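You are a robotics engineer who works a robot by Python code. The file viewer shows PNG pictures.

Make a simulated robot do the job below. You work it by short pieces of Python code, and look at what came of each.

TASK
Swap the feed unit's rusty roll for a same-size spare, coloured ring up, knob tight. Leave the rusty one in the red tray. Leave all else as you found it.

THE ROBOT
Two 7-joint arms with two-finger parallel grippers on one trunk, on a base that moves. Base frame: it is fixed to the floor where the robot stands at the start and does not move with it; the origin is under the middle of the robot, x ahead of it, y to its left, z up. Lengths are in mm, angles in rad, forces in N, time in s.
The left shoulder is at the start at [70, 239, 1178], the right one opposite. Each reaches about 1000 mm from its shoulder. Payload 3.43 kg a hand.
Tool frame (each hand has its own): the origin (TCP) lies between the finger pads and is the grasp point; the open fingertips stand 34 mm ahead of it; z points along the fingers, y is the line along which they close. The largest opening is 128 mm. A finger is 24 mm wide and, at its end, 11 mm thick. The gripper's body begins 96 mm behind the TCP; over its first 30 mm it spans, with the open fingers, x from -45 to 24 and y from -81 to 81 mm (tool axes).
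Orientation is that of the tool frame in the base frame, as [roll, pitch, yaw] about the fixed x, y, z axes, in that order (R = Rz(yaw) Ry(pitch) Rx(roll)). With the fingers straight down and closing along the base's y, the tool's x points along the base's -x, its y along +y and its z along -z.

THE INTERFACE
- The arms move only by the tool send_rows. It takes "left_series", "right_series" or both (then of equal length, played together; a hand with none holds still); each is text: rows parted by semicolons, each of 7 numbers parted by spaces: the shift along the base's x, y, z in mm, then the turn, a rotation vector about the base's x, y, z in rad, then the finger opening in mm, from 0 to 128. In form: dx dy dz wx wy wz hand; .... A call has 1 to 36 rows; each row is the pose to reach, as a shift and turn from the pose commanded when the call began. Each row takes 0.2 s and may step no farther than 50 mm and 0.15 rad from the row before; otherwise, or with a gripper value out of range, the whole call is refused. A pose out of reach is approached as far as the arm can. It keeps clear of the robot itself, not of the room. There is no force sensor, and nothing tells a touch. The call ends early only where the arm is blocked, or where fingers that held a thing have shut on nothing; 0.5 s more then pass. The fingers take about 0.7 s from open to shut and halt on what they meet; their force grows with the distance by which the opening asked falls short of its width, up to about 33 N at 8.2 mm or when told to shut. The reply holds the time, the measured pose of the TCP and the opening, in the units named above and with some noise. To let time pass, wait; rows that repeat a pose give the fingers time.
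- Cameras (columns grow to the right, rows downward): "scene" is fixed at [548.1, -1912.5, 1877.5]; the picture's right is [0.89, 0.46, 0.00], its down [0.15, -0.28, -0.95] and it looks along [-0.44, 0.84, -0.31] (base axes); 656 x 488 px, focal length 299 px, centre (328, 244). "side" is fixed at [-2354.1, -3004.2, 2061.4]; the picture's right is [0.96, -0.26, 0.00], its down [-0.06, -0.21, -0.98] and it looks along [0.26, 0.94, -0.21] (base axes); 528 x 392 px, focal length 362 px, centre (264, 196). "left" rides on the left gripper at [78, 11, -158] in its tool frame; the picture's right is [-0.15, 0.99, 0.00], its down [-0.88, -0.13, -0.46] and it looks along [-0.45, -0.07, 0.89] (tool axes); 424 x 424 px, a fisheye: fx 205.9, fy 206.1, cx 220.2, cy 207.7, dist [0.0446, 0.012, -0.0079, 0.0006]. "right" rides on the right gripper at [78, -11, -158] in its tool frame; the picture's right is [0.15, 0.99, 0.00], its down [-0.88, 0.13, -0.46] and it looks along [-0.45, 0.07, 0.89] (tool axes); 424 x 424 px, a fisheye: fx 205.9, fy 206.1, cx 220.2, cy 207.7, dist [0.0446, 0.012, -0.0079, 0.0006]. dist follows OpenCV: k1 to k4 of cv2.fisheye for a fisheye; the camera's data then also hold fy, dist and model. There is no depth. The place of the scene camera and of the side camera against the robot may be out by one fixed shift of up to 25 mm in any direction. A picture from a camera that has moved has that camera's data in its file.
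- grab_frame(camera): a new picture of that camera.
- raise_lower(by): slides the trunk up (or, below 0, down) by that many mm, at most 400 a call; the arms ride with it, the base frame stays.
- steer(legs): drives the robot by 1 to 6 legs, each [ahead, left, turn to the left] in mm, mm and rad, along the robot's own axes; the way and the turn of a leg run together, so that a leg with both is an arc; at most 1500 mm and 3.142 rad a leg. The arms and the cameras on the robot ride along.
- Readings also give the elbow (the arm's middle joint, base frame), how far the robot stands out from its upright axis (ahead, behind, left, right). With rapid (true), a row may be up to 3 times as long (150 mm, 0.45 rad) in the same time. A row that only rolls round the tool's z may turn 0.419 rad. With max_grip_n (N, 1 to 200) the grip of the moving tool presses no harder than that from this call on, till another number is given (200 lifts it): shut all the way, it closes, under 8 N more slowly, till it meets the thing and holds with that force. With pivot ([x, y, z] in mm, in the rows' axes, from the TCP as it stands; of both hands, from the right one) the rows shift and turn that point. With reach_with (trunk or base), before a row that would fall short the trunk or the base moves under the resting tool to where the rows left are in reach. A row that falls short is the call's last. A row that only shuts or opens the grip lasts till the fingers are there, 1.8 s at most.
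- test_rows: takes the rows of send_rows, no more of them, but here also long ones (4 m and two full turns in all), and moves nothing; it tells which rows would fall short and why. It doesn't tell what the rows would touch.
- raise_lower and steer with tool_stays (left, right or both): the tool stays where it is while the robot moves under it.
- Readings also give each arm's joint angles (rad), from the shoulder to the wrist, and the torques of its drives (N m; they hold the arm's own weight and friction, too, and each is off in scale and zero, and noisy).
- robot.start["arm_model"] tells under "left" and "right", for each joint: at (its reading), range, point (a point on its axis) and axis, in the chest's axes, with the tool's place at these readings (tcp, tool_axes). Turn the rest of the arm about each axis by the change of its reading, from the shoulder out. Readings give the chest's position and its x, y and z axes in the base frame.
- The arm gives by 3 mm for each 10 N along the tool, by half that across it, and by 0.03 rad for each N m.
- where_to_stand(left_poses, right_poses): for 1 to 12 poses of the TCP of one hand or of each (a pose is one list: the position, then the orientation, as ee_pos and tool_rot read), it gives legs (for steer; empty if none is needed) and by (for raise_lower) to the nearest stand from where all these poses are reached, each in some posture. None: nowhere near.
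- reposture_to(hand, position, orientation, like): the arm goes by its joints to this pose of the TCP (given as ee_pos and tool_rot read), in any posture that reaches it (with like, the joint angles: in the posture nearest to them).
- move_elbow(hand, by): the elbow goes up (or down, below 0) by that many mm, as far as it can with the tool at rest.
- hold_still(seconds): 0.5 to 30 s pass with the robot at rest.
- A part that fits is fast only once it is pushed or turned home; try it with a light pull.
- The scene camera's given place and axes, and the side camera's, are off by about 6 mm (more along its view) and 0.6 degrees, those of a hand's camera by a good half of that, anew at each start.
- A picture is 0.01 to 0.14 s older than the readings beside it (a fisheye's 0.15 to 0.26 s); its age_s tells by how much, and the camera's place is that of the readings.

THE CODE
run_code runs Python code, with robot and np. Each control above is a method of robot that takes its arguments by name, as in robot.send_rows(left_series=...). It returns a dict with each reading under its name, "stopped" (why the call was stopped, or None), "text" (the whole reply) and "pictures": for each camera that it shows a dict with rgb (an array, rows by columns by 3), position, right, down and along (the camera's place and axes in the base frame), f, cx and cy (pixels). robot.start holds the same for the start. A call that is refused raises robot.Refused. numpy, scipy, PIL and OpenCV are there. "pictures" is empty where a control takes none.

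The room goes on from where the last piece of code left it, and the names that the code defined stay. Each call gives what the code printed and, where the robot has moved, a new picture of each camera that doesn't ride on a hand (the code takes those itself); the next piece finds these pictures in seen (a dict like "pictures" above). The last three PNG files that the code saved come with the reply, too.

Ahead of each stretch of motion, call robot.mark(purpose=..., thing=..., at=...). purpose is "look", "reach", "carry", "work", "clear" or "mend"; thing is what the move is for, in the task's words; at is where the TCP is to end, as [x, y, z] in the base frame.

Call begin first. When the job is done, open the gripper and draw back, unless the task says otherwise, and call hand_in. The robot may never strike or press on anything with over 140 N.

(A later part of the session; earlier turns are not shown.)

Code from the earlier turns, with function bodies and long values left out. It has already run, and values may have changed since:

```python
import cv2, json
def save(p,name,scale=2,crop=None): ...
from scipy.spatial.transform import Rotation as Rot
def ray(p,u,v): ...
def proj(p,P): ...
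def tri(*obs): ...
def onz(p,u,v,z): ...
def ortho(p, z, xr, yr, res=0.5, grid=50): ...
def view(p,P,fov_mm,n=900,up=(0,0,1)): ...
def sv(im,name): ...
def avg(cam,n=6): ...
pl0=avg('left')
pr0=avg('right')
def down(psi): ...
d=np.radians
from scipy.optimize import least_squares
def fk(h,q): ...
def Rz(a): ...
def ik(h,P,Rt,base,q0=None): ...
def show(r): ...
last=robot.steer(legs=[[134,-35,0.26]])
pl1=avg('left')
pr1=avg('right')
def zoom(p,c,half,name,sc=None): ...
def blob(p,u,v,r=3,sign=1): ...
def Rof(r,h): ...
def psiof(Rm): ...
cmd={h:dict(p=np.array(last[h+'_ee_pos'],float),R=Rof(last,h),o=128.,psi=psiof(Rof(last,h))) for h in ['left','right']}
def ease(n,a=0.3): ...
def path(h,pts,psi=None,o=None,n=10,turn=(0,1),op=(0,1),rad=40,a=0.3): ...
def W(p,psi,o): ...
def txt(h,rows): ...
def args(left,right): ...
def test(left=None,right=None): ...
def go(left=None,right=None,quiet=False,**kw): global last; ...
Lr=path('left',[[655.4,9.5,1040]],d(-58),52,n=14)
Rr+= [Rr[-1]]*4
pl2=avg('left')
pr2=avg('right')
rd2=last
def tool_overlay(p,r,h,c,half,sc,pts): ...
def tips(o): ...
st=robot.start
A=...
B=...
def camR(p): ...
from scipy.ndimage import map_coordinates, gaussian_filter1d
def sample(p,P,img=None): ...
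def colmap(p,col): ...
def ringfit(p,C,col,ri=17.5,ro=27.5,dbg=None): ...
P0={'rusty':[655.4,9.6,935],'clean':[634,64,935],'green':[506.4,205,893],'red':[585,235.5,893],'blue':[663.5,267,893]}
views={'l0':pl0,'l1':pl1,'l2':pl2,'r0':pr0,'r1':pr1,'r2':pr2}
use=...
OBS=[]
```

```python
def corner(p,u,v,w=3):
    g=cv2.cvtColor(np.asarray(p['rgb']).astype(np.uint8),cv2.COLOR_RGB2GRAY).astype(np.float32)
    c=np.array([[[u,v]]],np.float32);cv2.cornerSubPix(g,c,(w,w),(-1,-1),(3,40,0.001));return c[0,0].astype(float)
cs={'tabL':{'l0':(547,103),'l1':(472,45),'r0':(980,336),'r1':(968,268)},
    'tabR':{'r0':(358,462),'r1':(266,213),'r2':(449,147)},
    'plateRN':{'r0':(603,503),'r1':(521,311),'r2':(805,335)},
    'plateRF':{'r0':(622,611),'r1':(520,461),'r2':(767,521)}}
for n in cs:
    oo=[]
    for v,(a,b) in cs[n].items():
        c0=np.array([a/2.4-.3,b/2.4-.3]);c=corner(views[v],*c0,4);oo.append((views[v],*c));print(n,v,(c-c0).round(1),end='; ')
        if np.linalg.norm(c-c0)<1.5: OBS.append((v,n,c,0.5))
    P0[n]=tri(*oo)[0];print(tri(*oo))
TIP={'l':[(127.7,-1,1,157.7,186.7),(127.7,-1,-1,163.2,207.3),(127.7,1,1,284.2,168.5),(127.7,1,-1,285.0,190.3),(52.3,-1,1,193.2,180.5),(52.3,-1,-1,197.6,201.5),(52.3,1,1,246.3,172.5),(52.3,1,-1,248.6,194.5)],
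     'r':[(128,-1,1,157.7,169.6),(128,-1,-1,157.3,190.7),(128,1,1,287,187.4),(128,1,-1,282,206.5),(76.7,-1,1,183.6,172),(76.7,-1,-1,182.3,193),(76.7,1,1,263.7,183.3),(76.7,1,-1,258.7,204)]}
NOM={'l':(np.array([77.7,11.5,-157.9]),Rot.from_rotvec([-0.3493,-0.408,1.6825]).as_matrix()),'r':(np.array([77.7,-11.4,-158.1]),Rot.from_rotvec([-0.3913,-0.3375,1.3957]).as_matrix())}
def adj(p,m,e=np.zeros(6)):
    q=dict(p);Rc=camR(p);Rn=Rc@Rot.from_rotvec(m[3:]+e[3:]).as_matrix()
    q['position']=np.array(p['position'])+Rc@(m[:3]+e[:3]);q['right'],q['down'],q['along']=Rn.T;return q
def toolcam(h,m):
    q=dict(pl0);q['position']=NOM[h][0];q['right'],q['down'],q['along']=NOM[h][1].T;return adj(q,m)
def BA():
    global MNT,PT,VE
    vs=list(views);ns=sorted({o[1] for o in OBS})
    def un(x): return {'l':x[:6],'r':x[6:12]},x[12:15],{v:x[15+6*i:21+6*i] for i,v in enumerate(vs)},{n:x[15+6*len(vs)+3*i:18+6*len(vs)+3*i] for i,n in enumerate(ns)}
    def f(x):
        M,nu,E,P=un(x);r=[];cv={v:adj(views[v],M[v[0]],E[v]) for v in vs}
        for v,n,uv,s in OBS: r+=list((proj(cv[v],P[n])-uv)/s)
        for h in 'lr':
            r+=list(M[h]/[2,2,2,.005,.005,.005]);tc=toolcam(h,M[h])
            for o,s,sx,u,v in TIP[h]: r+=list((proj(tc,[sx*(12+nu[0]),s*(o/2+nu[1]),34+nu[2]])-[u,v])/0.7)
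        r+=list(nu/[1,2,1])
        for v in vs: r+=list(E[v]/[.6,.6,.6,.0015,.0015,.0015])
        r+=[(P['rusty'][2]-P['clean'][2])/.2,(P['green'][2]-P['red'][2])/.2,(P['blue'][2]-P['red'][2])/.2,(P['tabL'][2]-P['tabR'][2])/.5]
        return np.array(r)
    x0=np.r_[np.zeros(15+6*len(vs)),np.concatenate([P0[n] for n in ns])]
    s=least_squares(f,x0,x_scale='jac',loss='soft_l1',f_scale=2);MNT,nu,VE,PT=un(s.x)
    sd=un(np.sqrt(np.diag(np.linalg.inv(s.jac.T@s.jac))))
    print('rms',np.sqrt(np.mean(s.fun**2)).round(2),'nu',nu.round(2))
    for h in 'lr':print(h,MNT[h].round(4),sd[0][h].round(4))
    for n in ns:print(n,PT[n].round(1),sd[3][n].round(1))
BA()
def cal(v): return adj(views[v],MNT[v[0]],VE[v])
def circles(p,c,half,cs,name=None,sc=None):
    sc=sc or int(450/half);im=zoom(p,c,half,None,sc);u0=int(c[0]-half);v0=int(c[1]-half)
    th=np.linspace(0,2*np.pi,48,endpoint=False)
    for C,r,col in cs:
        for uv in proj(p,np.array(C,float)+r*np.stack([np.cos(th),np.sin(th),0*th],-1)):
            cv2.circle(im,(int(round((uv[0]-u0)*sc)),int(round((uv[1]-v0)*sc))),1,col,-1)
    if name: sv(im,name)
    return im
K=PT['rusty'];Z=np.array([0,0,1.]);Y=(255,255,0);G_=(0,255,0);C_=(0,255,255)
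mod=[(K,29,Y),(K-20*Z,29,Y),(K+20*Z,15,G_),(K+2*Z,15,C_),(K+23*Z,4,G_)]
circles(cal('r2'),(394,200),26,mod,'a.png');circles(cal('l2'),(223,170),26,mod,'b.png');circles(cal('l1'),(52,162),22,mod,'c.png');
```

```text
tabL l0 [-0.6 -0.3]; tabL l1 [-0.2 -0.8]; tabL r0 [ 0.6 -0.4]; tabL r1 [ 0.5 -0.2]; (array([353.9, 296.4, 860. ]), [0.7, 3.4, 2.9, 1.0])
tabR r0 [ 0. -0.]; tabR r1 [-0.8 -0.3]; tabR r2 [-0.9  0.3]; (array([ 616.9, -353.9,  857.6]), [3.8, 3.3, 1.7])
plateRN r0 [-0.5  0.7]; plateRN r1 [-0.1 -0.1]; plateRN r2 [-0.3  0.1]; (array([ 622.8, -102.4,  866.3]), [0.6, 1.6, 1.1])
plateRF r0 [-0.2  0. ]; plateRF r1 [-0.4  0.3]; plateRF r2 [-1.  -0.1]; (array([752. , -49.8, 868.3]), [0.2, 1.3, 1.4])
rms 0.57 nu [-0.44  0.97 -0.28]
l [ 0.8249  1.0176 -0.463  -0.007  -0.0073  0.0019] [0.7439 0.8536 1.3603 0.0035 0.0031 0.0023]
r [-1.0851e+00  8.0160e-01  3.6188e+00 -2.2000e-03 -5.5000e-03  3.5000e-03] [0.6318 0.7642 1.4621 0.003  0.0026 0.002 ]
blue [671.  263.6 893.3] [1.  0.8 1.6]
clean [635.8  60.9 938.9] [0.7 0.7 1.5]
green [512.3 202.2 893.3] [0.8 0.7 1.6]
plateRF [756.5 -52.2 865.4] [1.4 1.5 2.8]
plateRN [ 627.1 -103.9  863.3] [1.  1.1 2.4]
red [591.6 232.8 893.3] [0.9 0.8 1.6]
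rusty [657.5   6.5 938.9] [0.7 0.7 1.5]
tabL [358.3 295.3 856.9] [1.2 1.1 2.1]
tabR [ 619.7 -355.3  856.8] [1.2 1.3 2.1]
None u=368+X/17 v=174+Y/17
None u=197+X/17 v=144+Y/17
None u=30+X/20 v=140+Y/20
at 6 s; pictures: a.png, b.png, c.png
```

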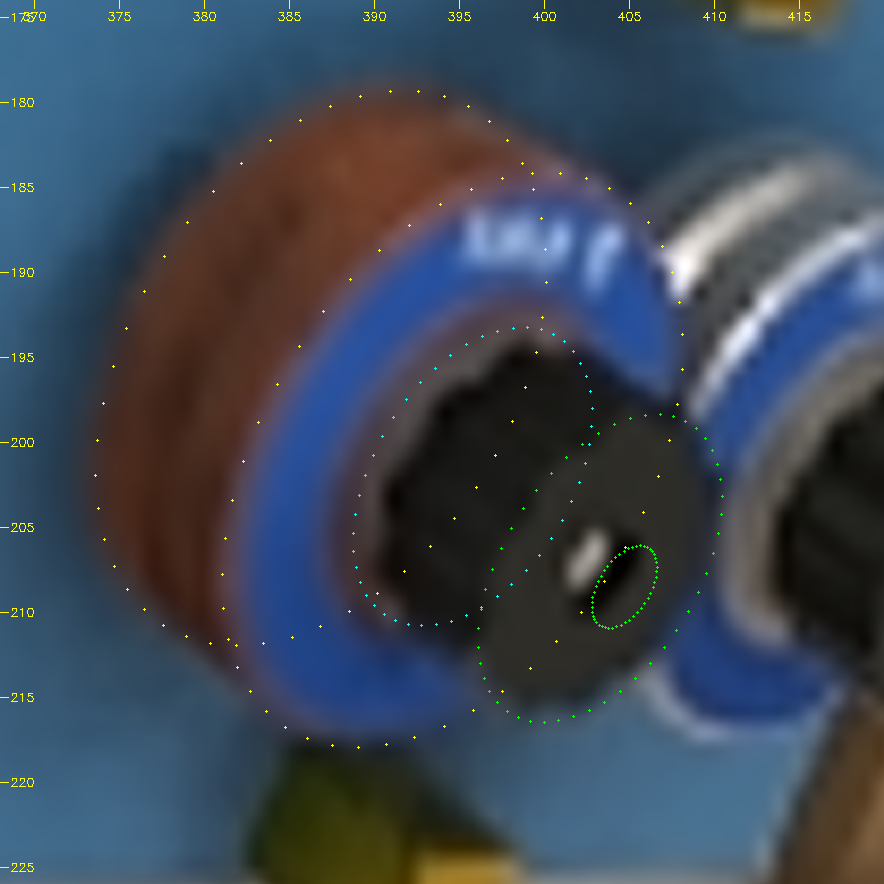

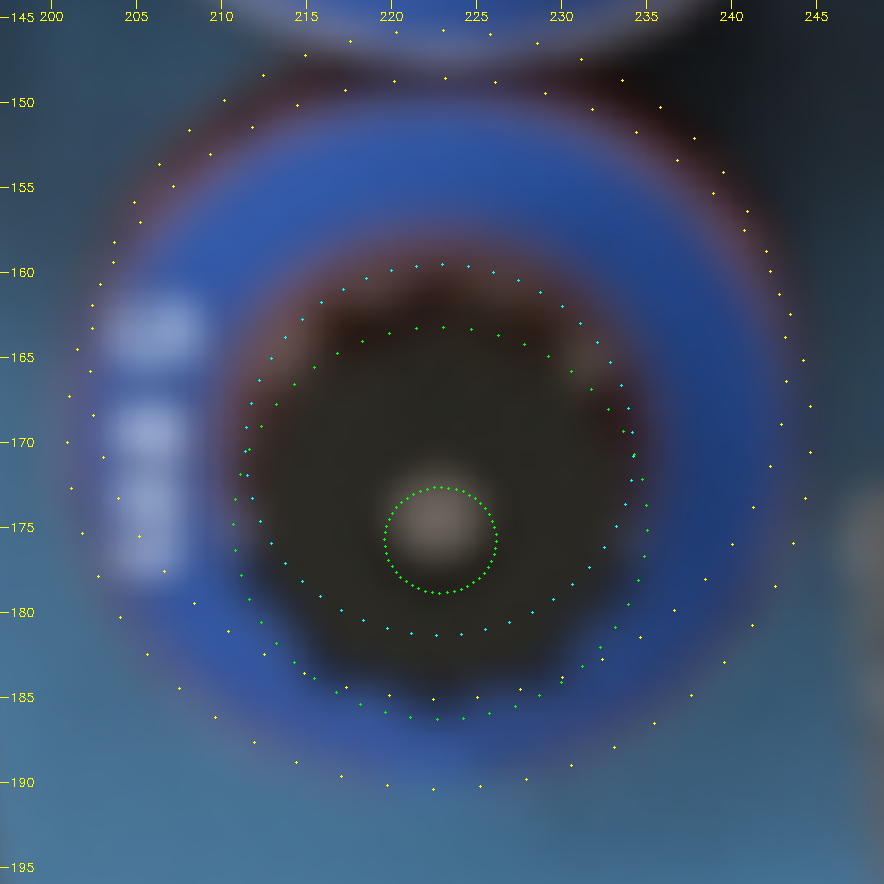

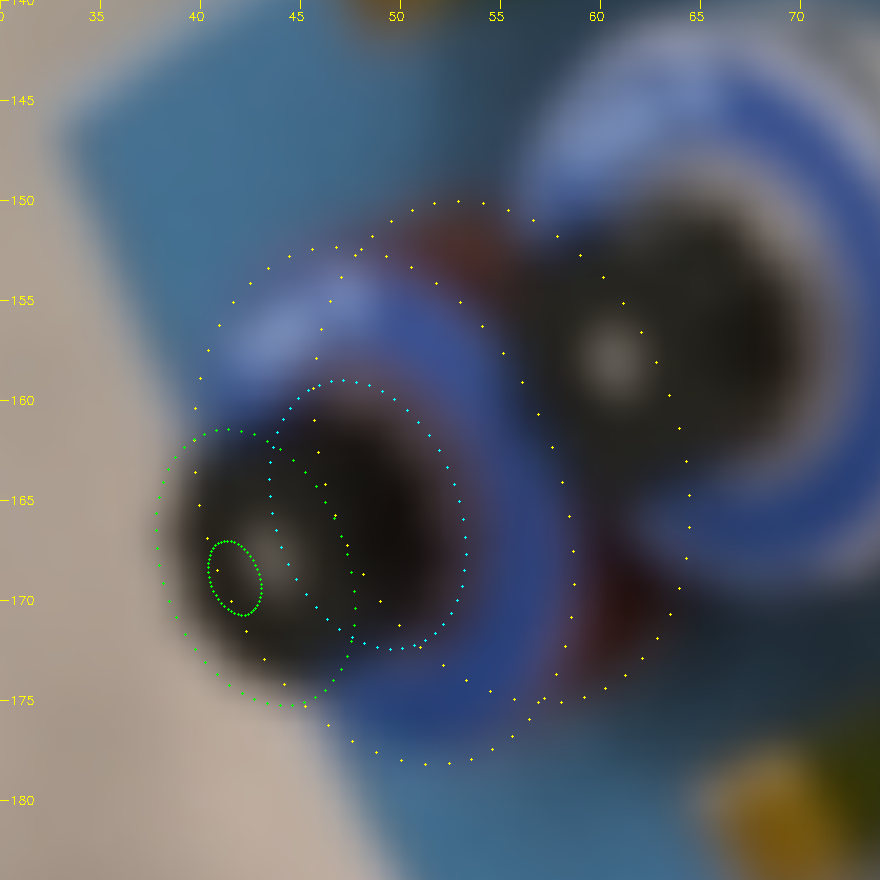

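```python
def tcp_from(p,h):
    Rt=camR(p)@NOM[h[0]][1].T;return np.array(p['position'])-Rt@NOM[h[0]][0],Rt
for h,p in (('left',pl2),('right',pr2)):
    e=(tcp_from(p,h)[0]+np.array(rd2[h+'_ee_pos']))/2-cmd[h]['p'];print(h,e.round(2));cmd[h]['p']=cmd[h]['p']+e
KX=np.array([657.5,6.5])
go(path('left',[[*KX,1005],[*KX,977.5]],d(-53.3),42,n=6,turn=(0,.6),op=(0,.8),rad=15))
pl3=avg('left');pr3=avg('right');rd3=last
views['l3']=pl3
for n in ['rusty','clean']:
    q=adj(pl3,MNT['l']);C,rr,k,e=ringfit(q,PT[n],'blue');print(n,C.round(1),rr,k,e);OBS.append(('l3',n,proj(q,C),0.3))
print(tcp_from(pl3,'left')[0])
BA()
zoom(pl3,(223,170),60,'a.png');zoom(pr3,(390,205),34,'b.png');
```

```text
left [-1.6  -0.49  1.88]
right [-1.66 -1.93  1.98]
left t 8.4 pos [659.2   6.7 976.3] err [ 1.7  0.2 -1.2] [ 0.    -0.002  0.001] open 42.6 
   q [ 1.64  0.05 -1.55  1.7  -1.5   1.58 -2.68] tau [20.68  0.56  7.94 -1.32 -0.17  0.18  0.2 ]
rusty [658.5   7.1 938.9] [17.15 27.53] 101 0.12
clean [636.8  61.6 938.9] [17.47 27.1 ] 178 0.13
[659.57409427   6.84921115 977.27842336]
rms 0.56 nu [-0.46  0.9  -0.36]
l [ 0.5607  0.9022 -0.2921 -0.0076 -0.0063  0.002 ] [0.6899 0.836  1.3338 0.0034 0.0029 0.0023]
r [-1.0698e+00  7.3770e-01  3.8374e+00 -2.7000e-03 -5.6000e-03  3.7000e-03] [0.6302 0.7647 1.4608 0.003  0.0026 0.002 ]
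blue [671.4 263.8 893.2] [0.9 0.8 1.6]
clean [636.2  61.1 938.6] [0.6 0.6 1.4]
green [512.6 202.3 893.2] [0.8 0.7 1.6]
plateRF [756.9 -52.1 865.1] [1.4 1.4 2.8]
plateRN [ 627.5 -103.7  863. ] [0.9 1.  2.4]
red [592.  232.9 893.2] [0.8 0.7 1.6]
rusty [657.9   6.6 938.6] [0.6 0.6 1.4]
tabL [358.7 295.4 856.7] [1.2 1.1 2.1]
tabR [ 620.  -355.2  856.7] [1.1 1.3 2.1]
a.png u=163+X/7 v=110+Y/7
b.png u=356+X/13 v=171+Y/13
at 8 s; pictures: scene, side, a.png, b.png
```

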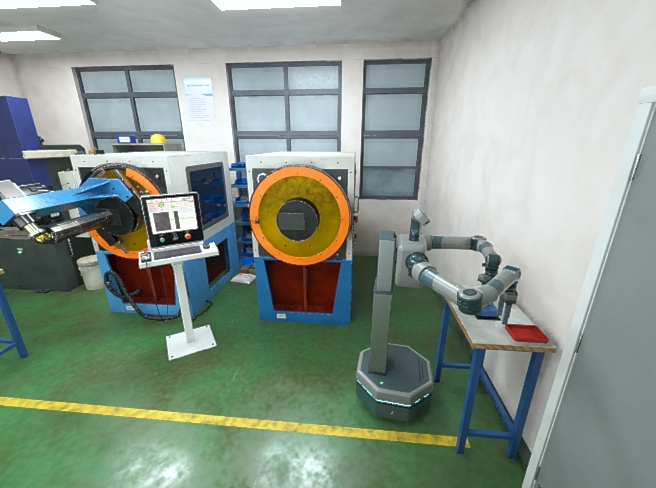

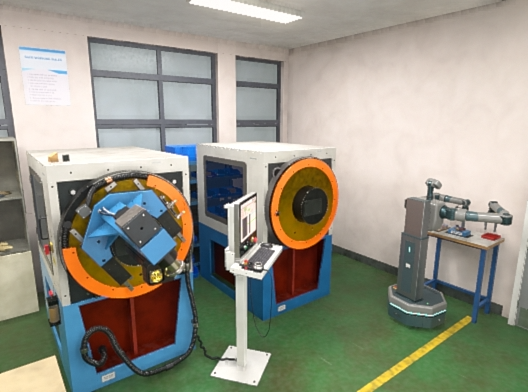

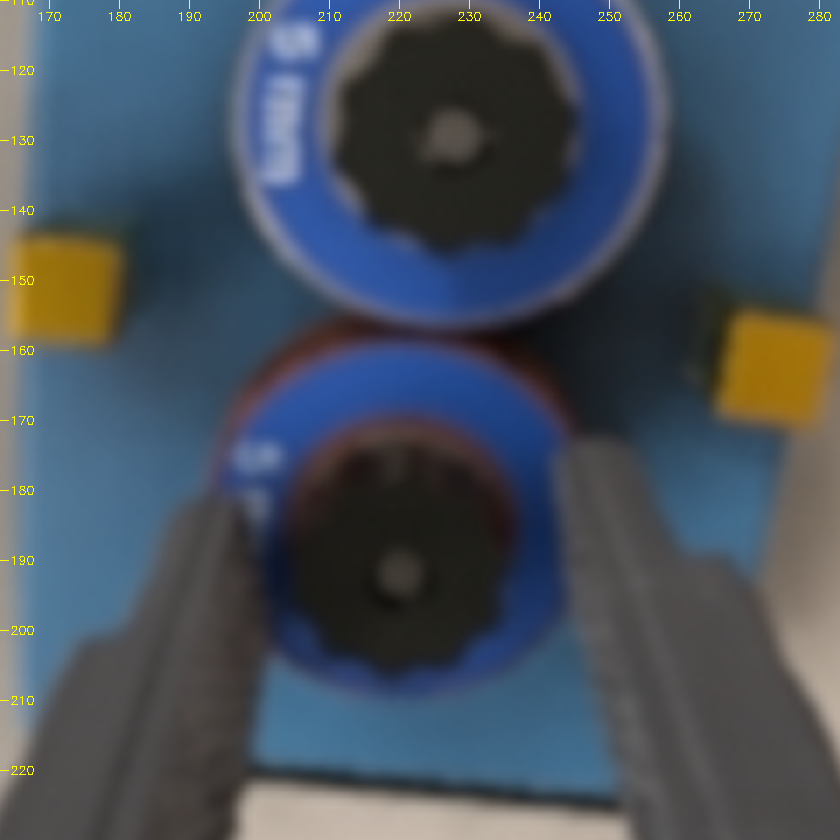

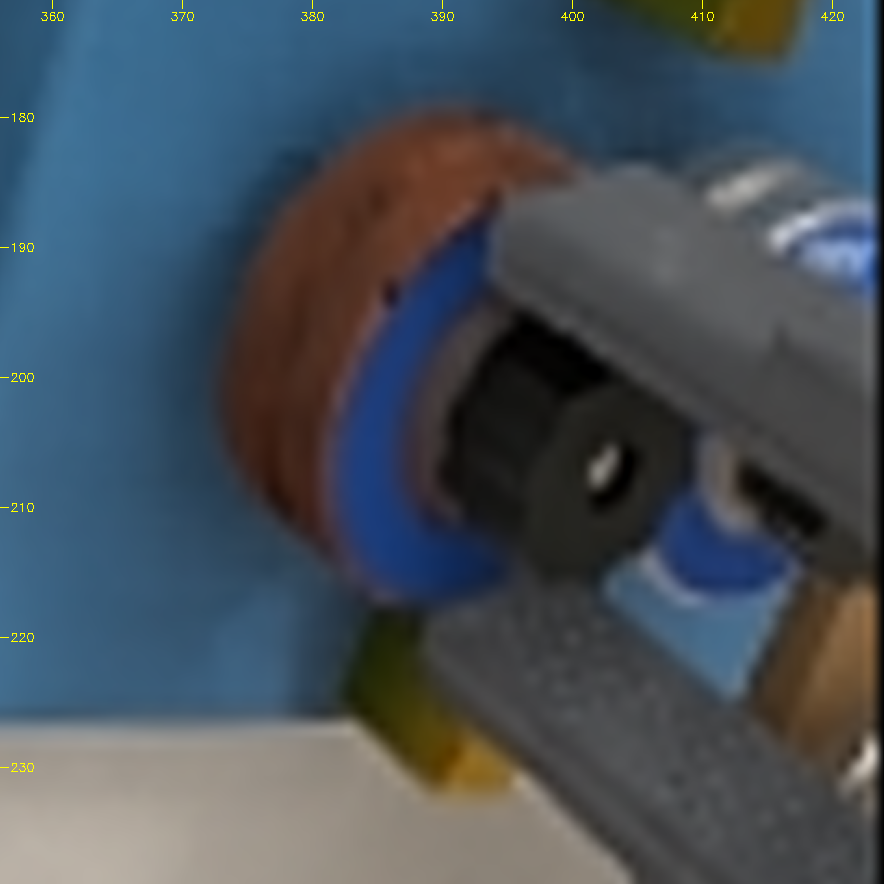

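```python
cmd['left']['p']=cmd['left']['p']+np.array([1.4,0.3,-0.8])
KX=np.array([658.0,6.7])
def roll(h,dpsi,o=None,step=0.36,a=0.2):
    c=cmd[h];n=int(np.ceil(abs(dpsi)/step/(1-a)))
    return [W(c['p'],c['psi']+dpsi*s,c['o'] if o is None else o) for s in ease(n,a)]
robot.mark(purpose='work',thing='knob (unscrew)',at=[658,7,977])
c=cmd['left']
go([W([*KX,977],c['psi'],34),W([*KX,977],c['psi'],0)])
pa=avg('left',3);ra=avg('right',3)
go(roll('left',d(135),step=0.28))
pb=avg('left',3);rb=avg('right',3)
def strip(ps,c,half,name,sc): 
    import io,contextlib
    with contextlib.redirect_stdout(io.StringIO()): im=np.hstack([zoom(p,c,half,None,sc) for p in ps])
    sv(im,name)
strip([pa,pb],(222,185),45,'a.png',6);strip([ra,rb],(396,203),27,'b.png',10)
```

```text
left t 9.4 pos [657.5   7.  977.4] err [-0.5  0.3  0.4] [ 0.    -0.002  0.001] open 29.6 
   q [ 1.64  0.05 -1.55  1.7  -1.5   1.59 -2.68] tau [20.62  1.21  8.39 -2.43 -0.1  -0.03  0.13]
left t 12.1 pos [656.8   7.9 977.8] err [-1.2  1.2  0.8] [-0.002 -0.001  0.005] open 29.6 
   q [ 1.71  0.05 -1.63  1.7  -1.45  1.5  -0.33] tau [20.75  0.26  8.96 -2.68 -0.22 -1.08  0.24]
at 12 s; pictures: scene, side, a.png, b.png
```

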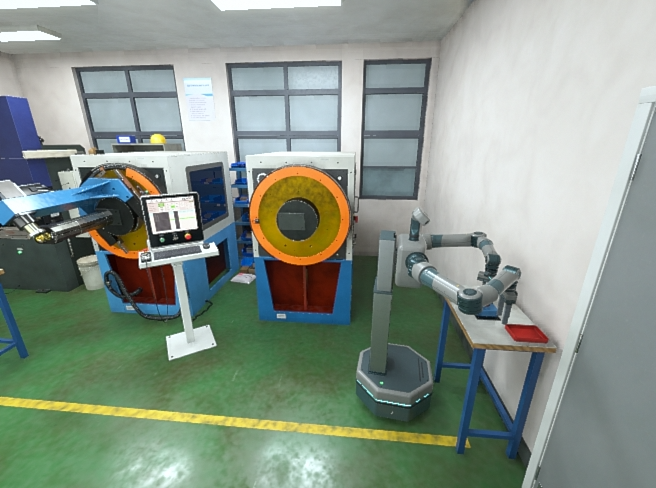

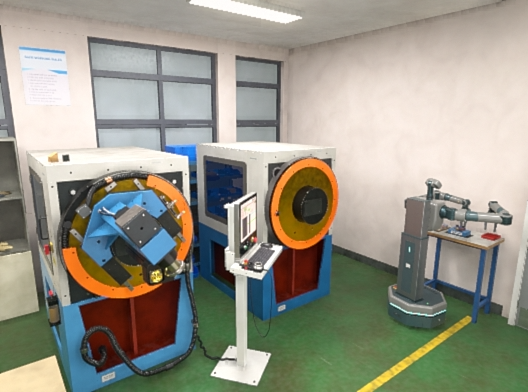

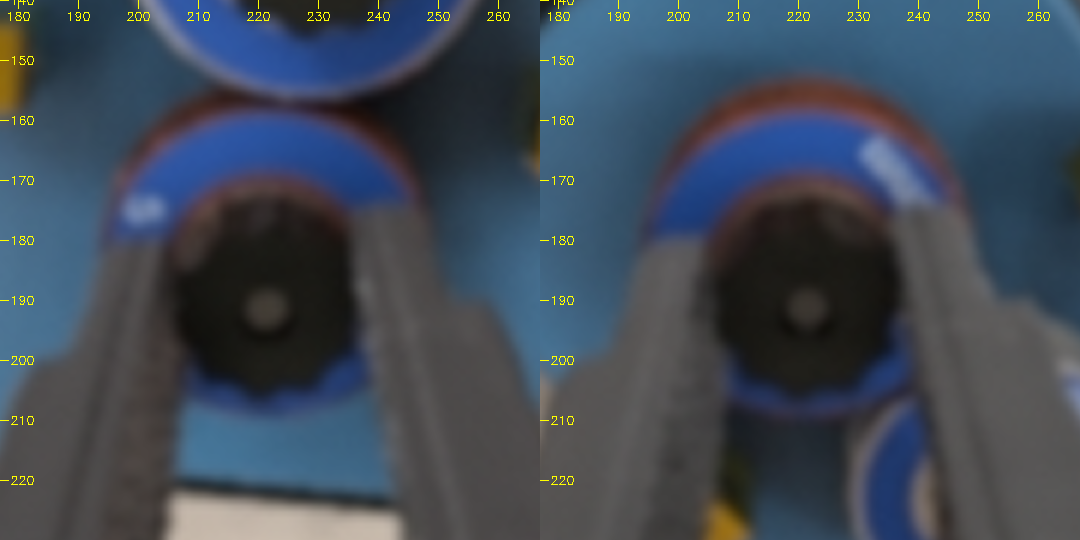

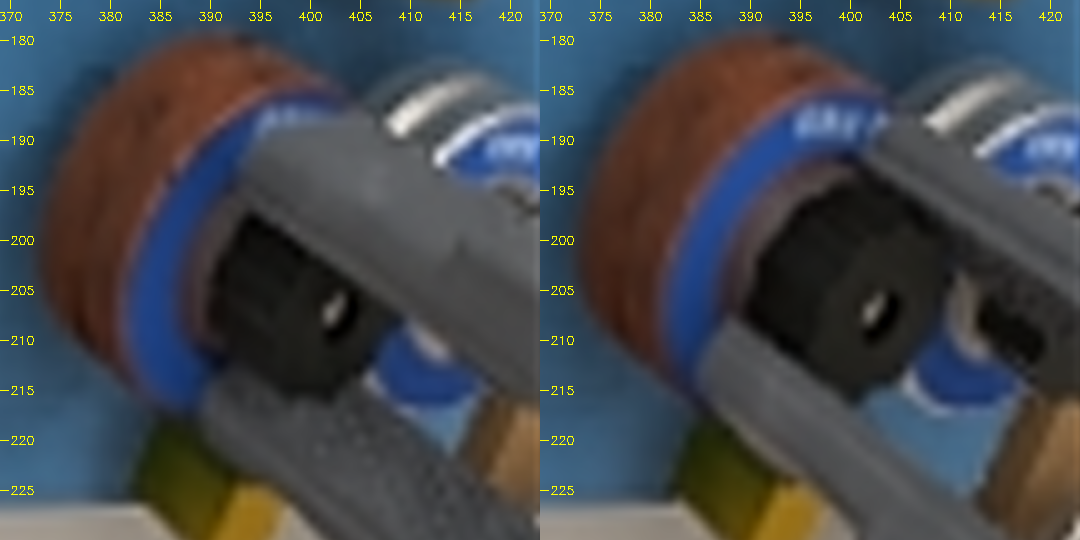

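```python
print(tcp_from(pa,'left')[0],tcp_from(pb,'left')[0])
go(roll('left',d(165)))
pc=avg('left',6);rc=avg('right',6);print(tcp_from(pc,'left')[0])
for v,p in (('l4',pa),('l5',pb),('l6',pc)):
    views[v]=p;q=adj(p,MNT['l']);C,rr,k,e=ringfit(q,PT['rusty'],'blue');print(v,C.round(1),rr,k,e,(C-tcp_from(p,'left')[0]).round(2));OBS.append((v,'rusty',proj(q,C),0.3))
BA()
def gam(p,g=0.6): q=dict(p);q['rgb']=(255*(np.asarray(p['rgb'])/255.)**g).astype(np.uint8);return q
strip([gam(pa),gam(pc)],(222,185),30,'a.png',9);strip([gam(pr2),gam(rc)],(396,203),20,'b.png',13)
```

```text
[657.86416616   6.46872018 976.73986717] [656.48037004   8.12149438 977.44398993]
left t 14.5 pos [656.7   6.2 979.1] err [-1.3 -0.5  2.1] [ 0.     0.001 -0.   ] open 29.6 
   q [ 1.85  0.03 -1.8   1.7  -1.32  1.33  2.51] tau [20.26  3.1   6.76 -5.23 -0.88  0.08  0.2 ]
[657.77895754   4.392992   977.40902716]
l4 [657.5   7.5 938.6] [17.19 27.57] 66 0.09 [ -0.32   1.07 -38.12]
l5 [656.    7.4 938.6] [17.24 27.8 ] 80 0.13 [ -0.45  -0.76 -38.83]
l6 [658.7   5.5 938.6] [17.   27.38] 74 0.12 [  0.88   1.15 -38.79]
rms 0.57 nu [-0.44  0.96 -0.31]
l [ 0.1702  1.0486 -0.4067 -0.0069 -0.0059  0.0021] [0.6626 0.817  1.2445 0.0033 0.0028 0.0023]
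r [-1.1174e+00  7.6980e-01  3.5976e+00 -2.5000e-03 -5.3000e-03  3.5000e-03] [0.6227 0.761  1.3575 0.0029 0.0025 0.002 ]
blue [671.  263.7 893.6] [0.8 0.7 1.4]
clean [635.8  61.1 938.8] [0.4 0.5 1.2]
green [512.3 202.2 893.6] [0.7 0.7 1.4]
plateRF [756.5 -52.  865.4] [1.3 1.4 2.7]
plateRN [ 627.2 -103.7  863.4] [0.8 1.  2.3]
red [591.6 232.8 893.6] [0.7 0.7 1.4]
rusty [657.5   6.7 938.8] [0.4 0.4 1.2]
tabL [358.4 295.3 857.2] [1.1 1.1 1.9]
tabR [ 619.8 -355.1  857.1] [1.1 1.3 1.9]
at 15 s; pictures: scene, side, a.png, b.png
```

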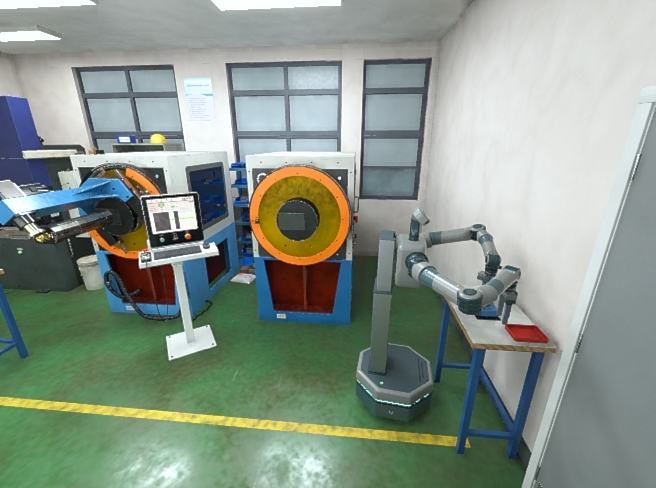

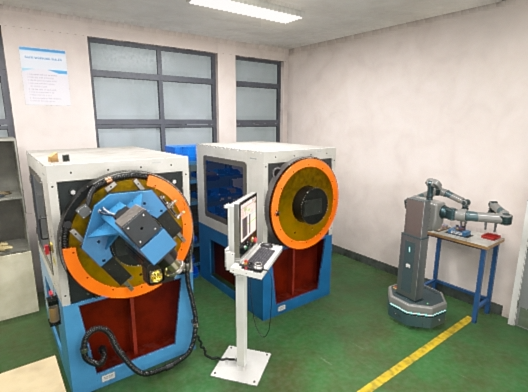

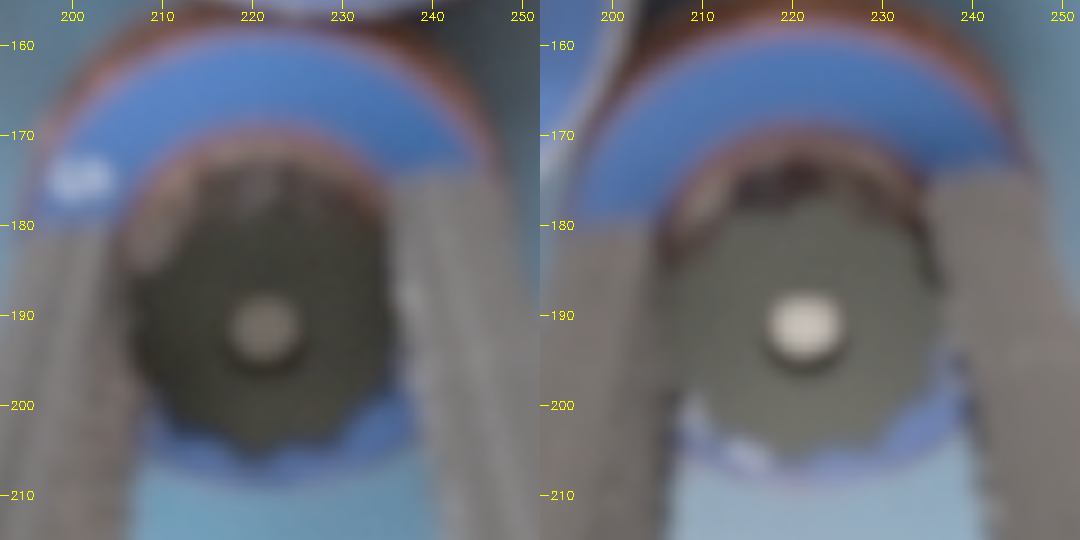

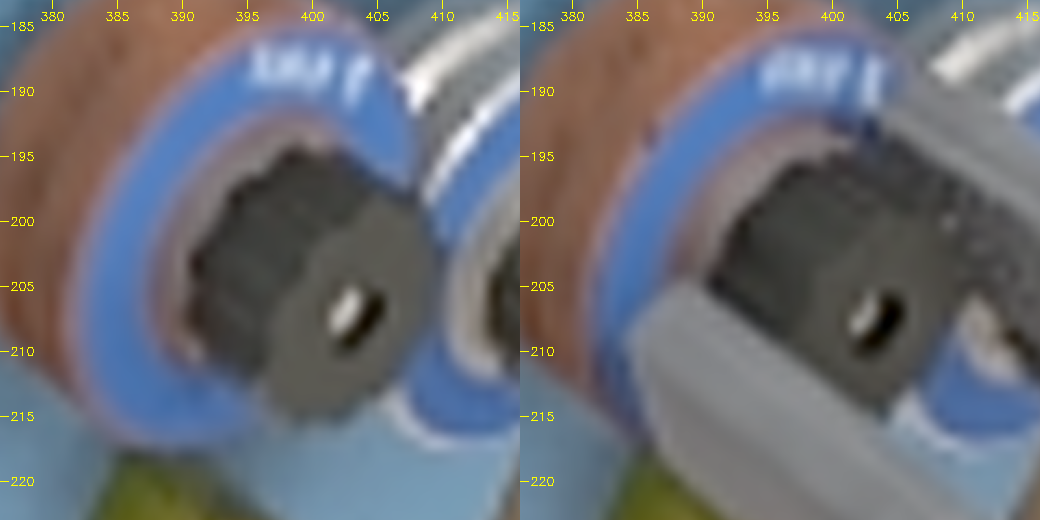

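```python
KX=np.array([657.7,6.7]);c=cmd['left']
go([W([*KX,981.5],c['psi'],0)])
pd_=avg('left',4);rd=avg('right',6);print(tcp_from(pd_,'left')[0])
strip([gam(pc),gam(pd_)],(222,185),30,'a.png',9);strip([gam(rc),gam(rd)],(396,203),20,'b.png',13)
```

```text
left t 15.0 pos [656.7   6.2 979.1] err [-1.  -0.5 -2.4] [ 0.     0.001 -0.   ] open 29.6 
   q [ 1.85  0.03 -1.79  1.7  -1.32  1.33  2.52] tau [23.51  3.92  9.61 -5.98 -0.54 -0.1   0.18]
[657.81300715   4.47627089 977.40899341]
at 15 s; pictures: scene, side, a.png, b.png
```

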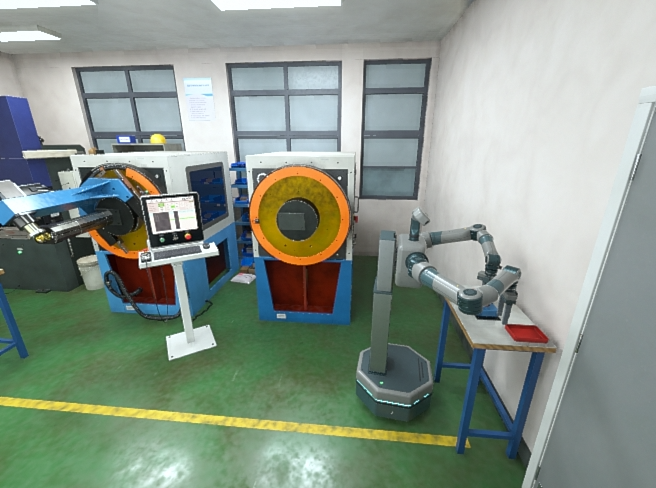

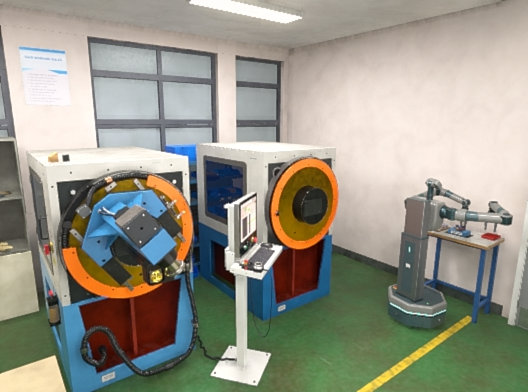

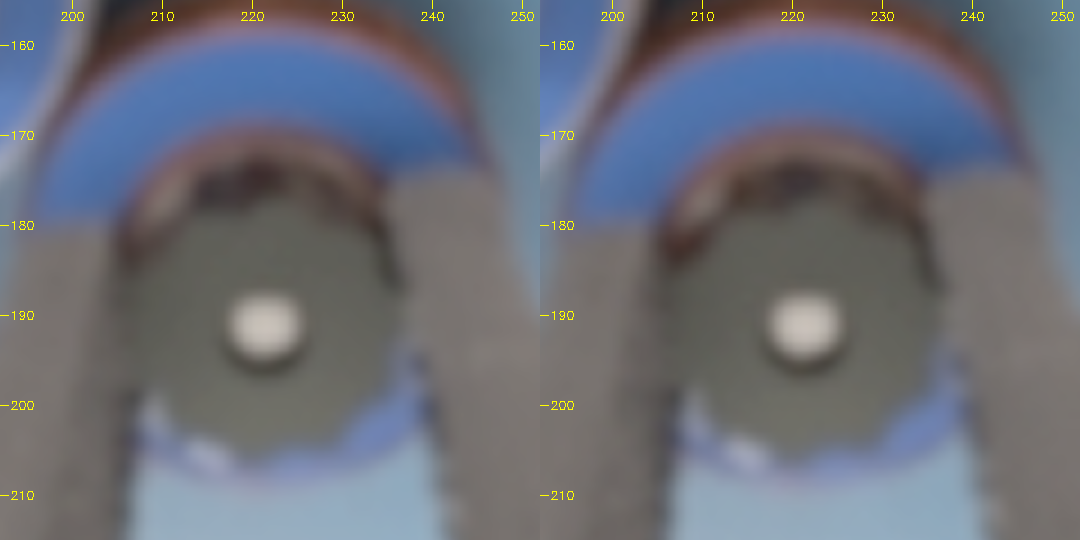

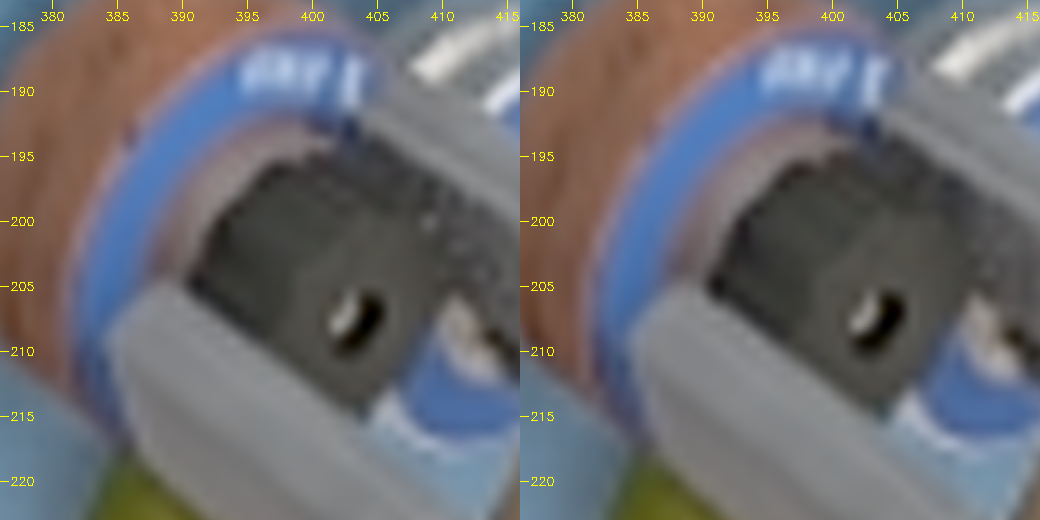

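```python
def unscrew(z,bias=4.5):
    c=cmd['left'];ps=c['psi']
    rows=[W([*KX,z],ps,39)]
    n=17
    rows+=[W([*KX,z],ps-d(300)*s,39) for s in ease(n,0.2)]
    rows=[rows[0]]+rows
    rows+=[W([*KX,z],ps-d(300),39),W([*KX,z],ps-d(300),0)]
    go(rows)
    p1=avg('left',3);print('  cam tcp',tcp_from(p1,'left')[0].round(1))
    p0=ps-d(300)
    rows=[W([*KX,z+bias],p0+0.1,0)]+[W([*KX,z+bias],p0+0.1+(d(300)-0.1)*s,0) for s in ease(17,0.15)]
    go(rows)
    p2=avg('left',4);r2=avg('right',6);print('  cam tcp',tcp_from(p2,'left')[0].round(1))
    strip([gam(p1),gam(p2)],(222,185),30,'a.png',9);strip([gam(rc),gam(r2)],(398,204),20,'b.png',13)
    return p1,p2,r2
s2=unscrew(978)
```

```text
left t 19.8 pos [656.5   6.  978.9] err [-1.2 -0.7  0.9] [ 0.003 -0.004 -0.   ] open 29.6 
   q [ 1.65  0.05 -1.56  1.7  -1.5   1.58 -2.68] tau [20.95  0.17  7.8  -1.17  0.25  0.04  0.12]
  cam tcp [657.8   5.3 978.2]
left t 23.9 pos [655.    5.4 979. ] err [-2.7 -1.3 -3.5] [-0.004 -0.002 -0.001] open 29.6 
   q [ 1.86  0.03 -1.8   1.7  -1.31  1.31  2.51] tau [23.81  1.78 10.3  -6.98 -0.51 -0.85  0.26]
  cam tcp [656.9   6.4 979.8]
at 24 s; pictures: scene, side, a.png, b.png
```

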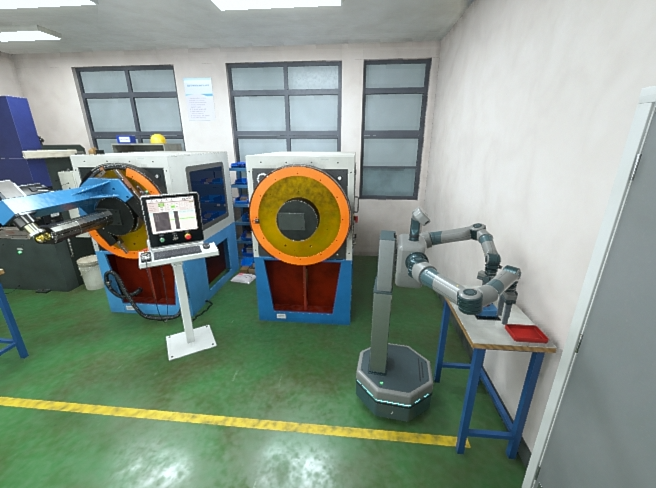

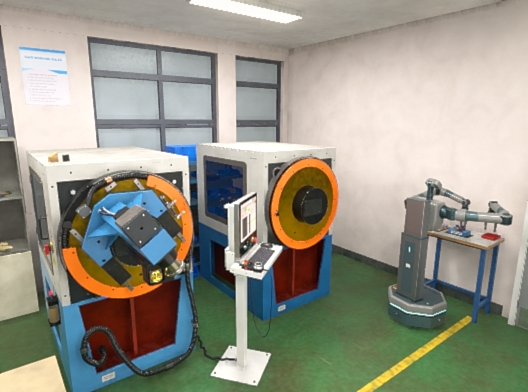

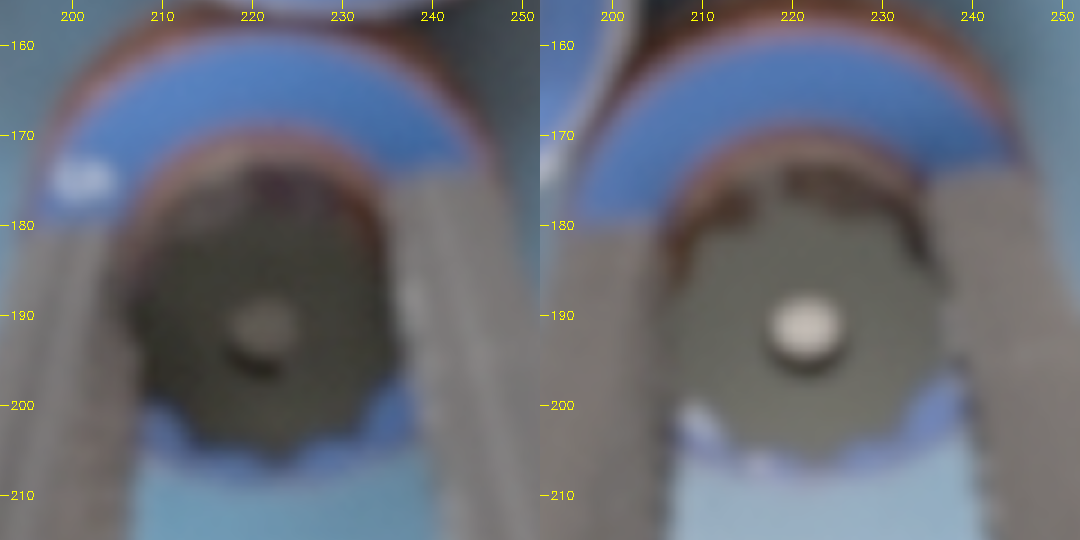

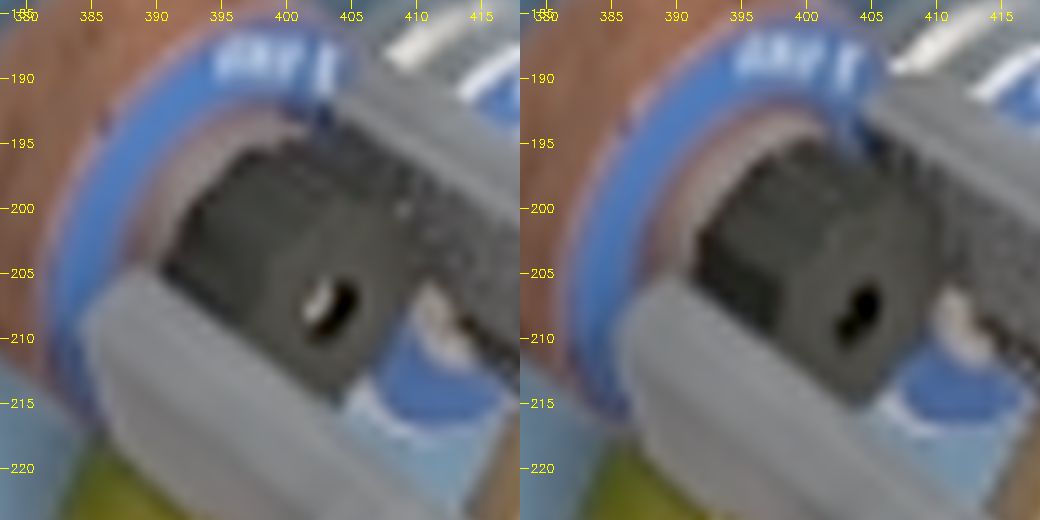

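```python
KX=np.array([657.5,6.6])
s3=unscrew(979,5)
```

```text
left t 28.6 pos [655.5   5.1 978.9] err [-2.  -1.5 -0.1] [0.002 0.001 0.001] open 29.6 
   q [ 1.65  0.05 -1.56  1.7  -1.49  1.58 -2.68] tau [20.34  0.5   7.92 -0.56  0.6  -0.22  0.14]
  cam tcp [657.9   5.8 979.9]
left t 32.7 pos [656.8   5.9 980.2] err [-0.7 -0.7 -3.8] [-0.002  0.    -0.   ] open 29.6 
   q [ 1.88  0.03 -1.82  1.7  -1.29  1.3   2.51] tau [24.43  2.74 10.09 -6.61 -0.19 -0.2   0.2 ]
  cam tcp [656.6   5.1 980. ]
at 33 s; pictures: scene, side, a.png, b.png
```

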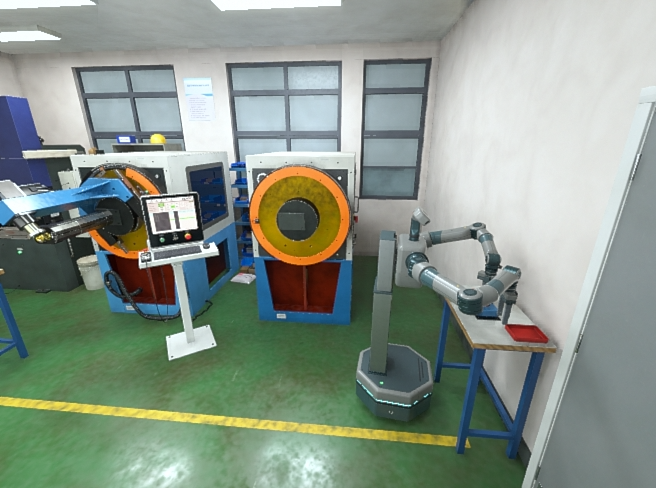

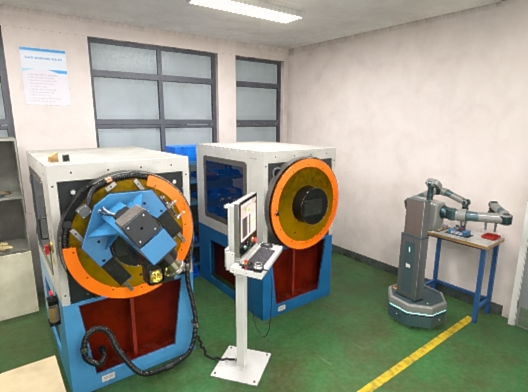

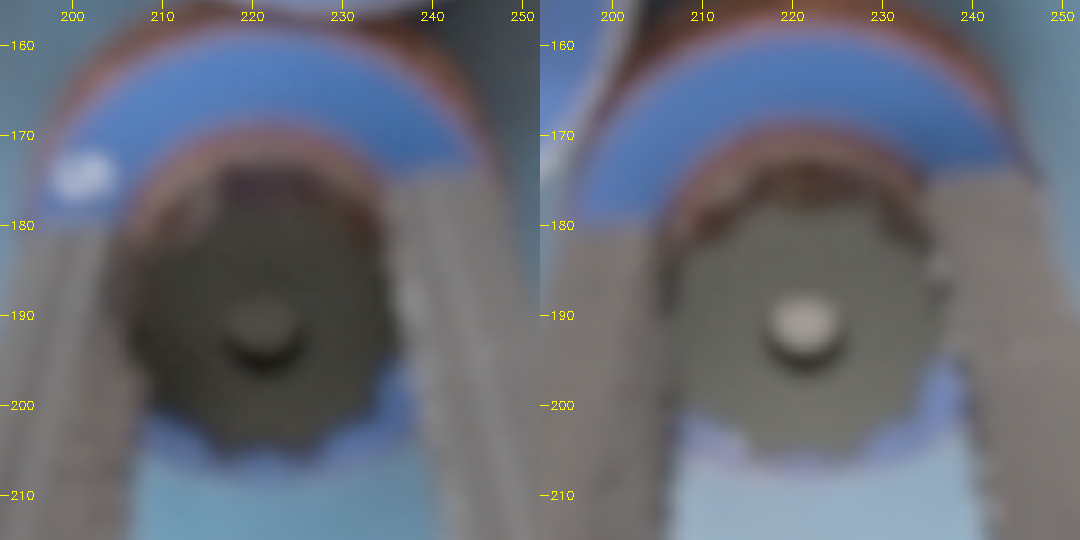

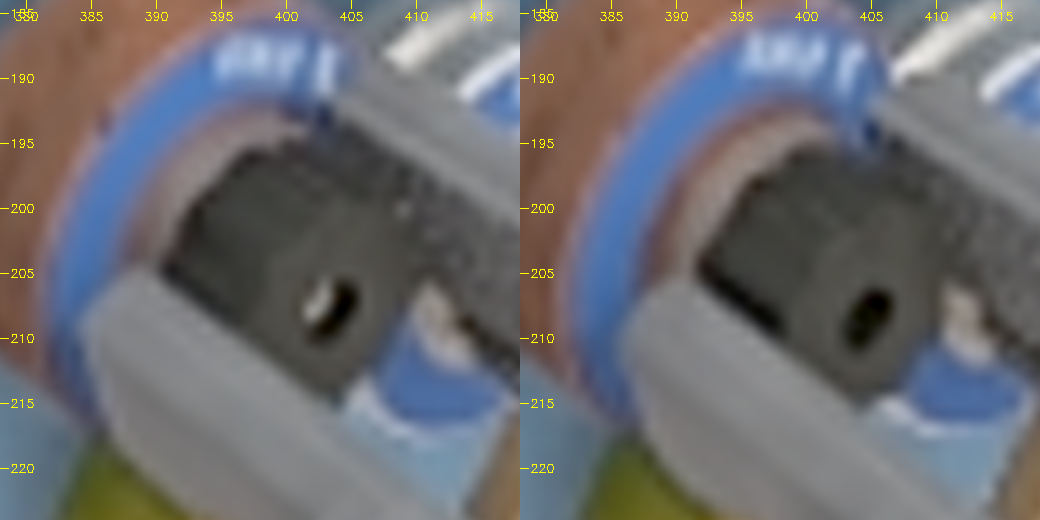

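```python
s4=unscrew(980,5)
```

```text
left t 37.4 pos [657.3   5.7 980.1] err [-0.2 -0.9  0.1] [ 0.005 -0.003  0.001] open 29.6 
   q [ 1.65  0.05 -1.56  1.7  -1.5   1.58 -2.68] tau [20.37 -0.47  7.69  0.63  0.81 -0.26  0.23]
  cam tcp [657.8   5.8 980.8]
left t 41.6 pos [655.9   7.1 981.4] err [-1.6  0.5 -3.6] [-0.006 -0.     0.004] open 29.6 
   q [ 1.89  0.03 -1.83  1.71 -1.28  1.28  2.5 ] tau [24.79  4.   10.36 -7.09 -0.34 -0.2   0.28]
  cam tcp [657.7   5.2 982.8]
at 42 s; pictures: scene, side, a.png, b.png
```

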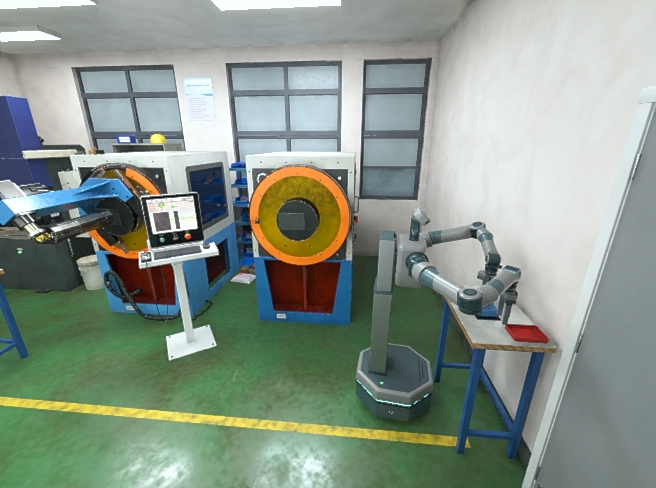

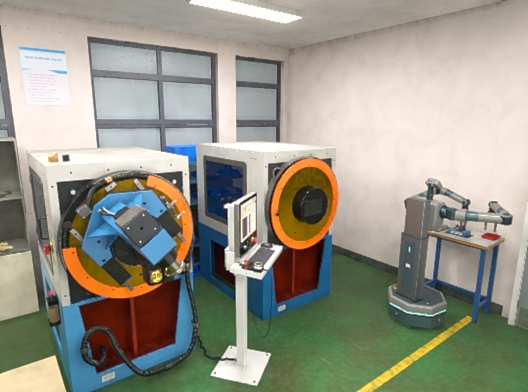

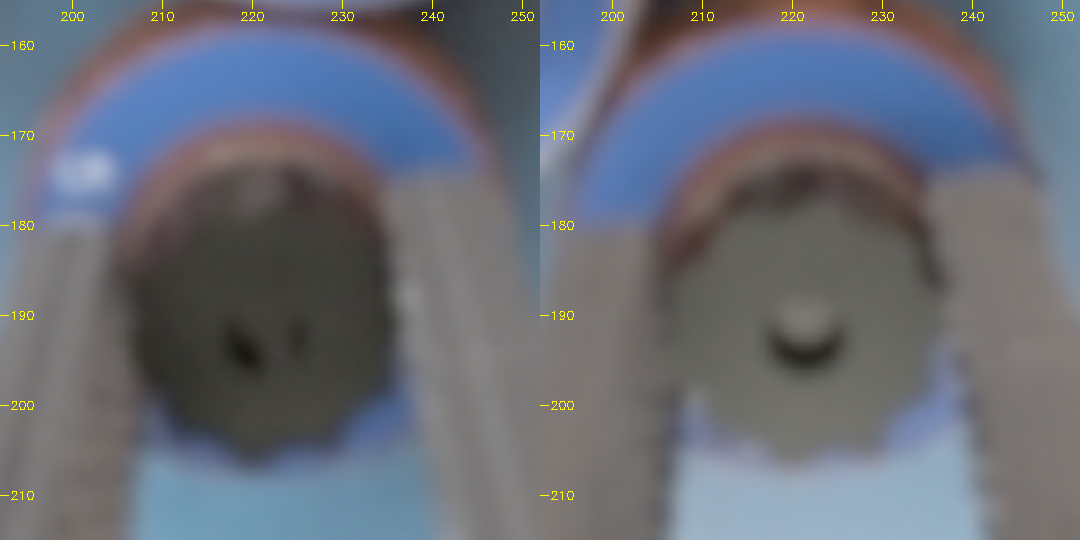

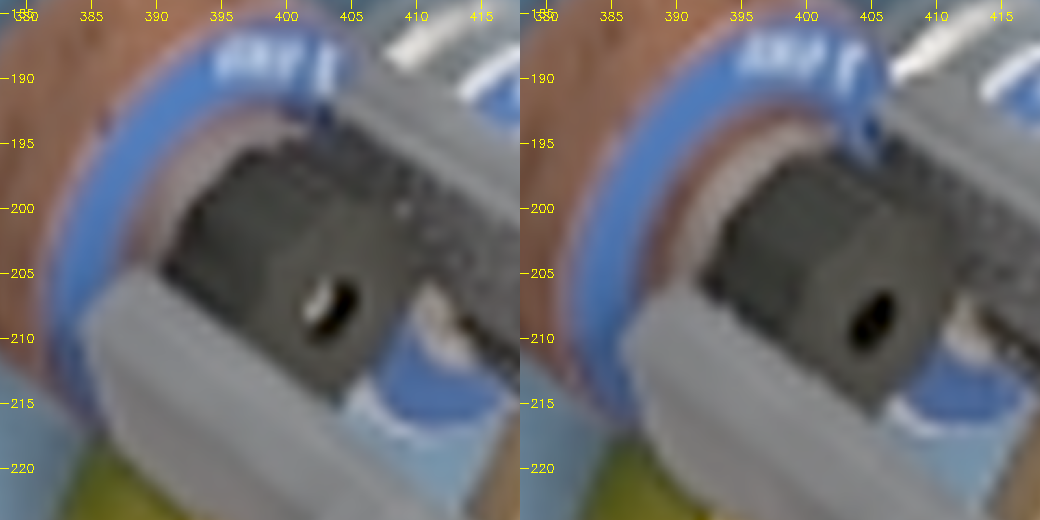

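```python
KX=np.array([657.1,6.2])
s5=unscrew(981,5)
def holez(p):
    u,v=blob(p,405,208.5,3,-1);q=cal('r2');zs=np.arange(950,980,0.05)
    uv=proj(q,np.stack([zs*0+PT['rusty'][0],zs*0+PT['rusty'][1],zs],-1));e=np.linalg.norm(uv-[u,v],axis=1)
    return round(u,2),round(v,2),round(zs[e.argmin()],2),round(e.min(),2)
for s in (s2,s3,s4,s5):print(holez(s[2]))
```

```text
left t 46.3 pos [655.9   5.4 982.2] err [-1.2 -0.8  1.2] [ 0.002 -0.001  0.001] open 29.6 
   q [ 1.65  0.05 -1.55  1.7  -1.5   1.59 -2.68] tau [19.9  -0.64  8.17 -0.32  0.72 -0.16  0.21]
  cam tcp [657.6   5.8 982.5]
left t 50.3 pos [655.5   5.3 985.6] err [-1.6 -0.9 -0.4] [ 0.002  0.001 -0.004] open 29.6 
   q [ 1.91  0.02 -1.84  1.7  -1.26  1.28  2.49] tau [21.18  2.59  7.37 -4.59  0.11 -0.09  0.16]
  cam tcp [656.5   5.1 985.8]
(np.float64(404.13), np.float64(208.26), np.float64(960.7), np.float64(0.13))
(np.float64(404.75), np.float64(208.49), np.float64(961.9), np.float64(0.04))
(np.float64(405.08), np.float64(208.83), np.float64(962.75), np.float64(0.03))
(np.float64(406.7), np.float64(209.9), np.float64(966.35), np.float64(0.06))
at 50 s; pictures: scene, side, a.png, b.png
```

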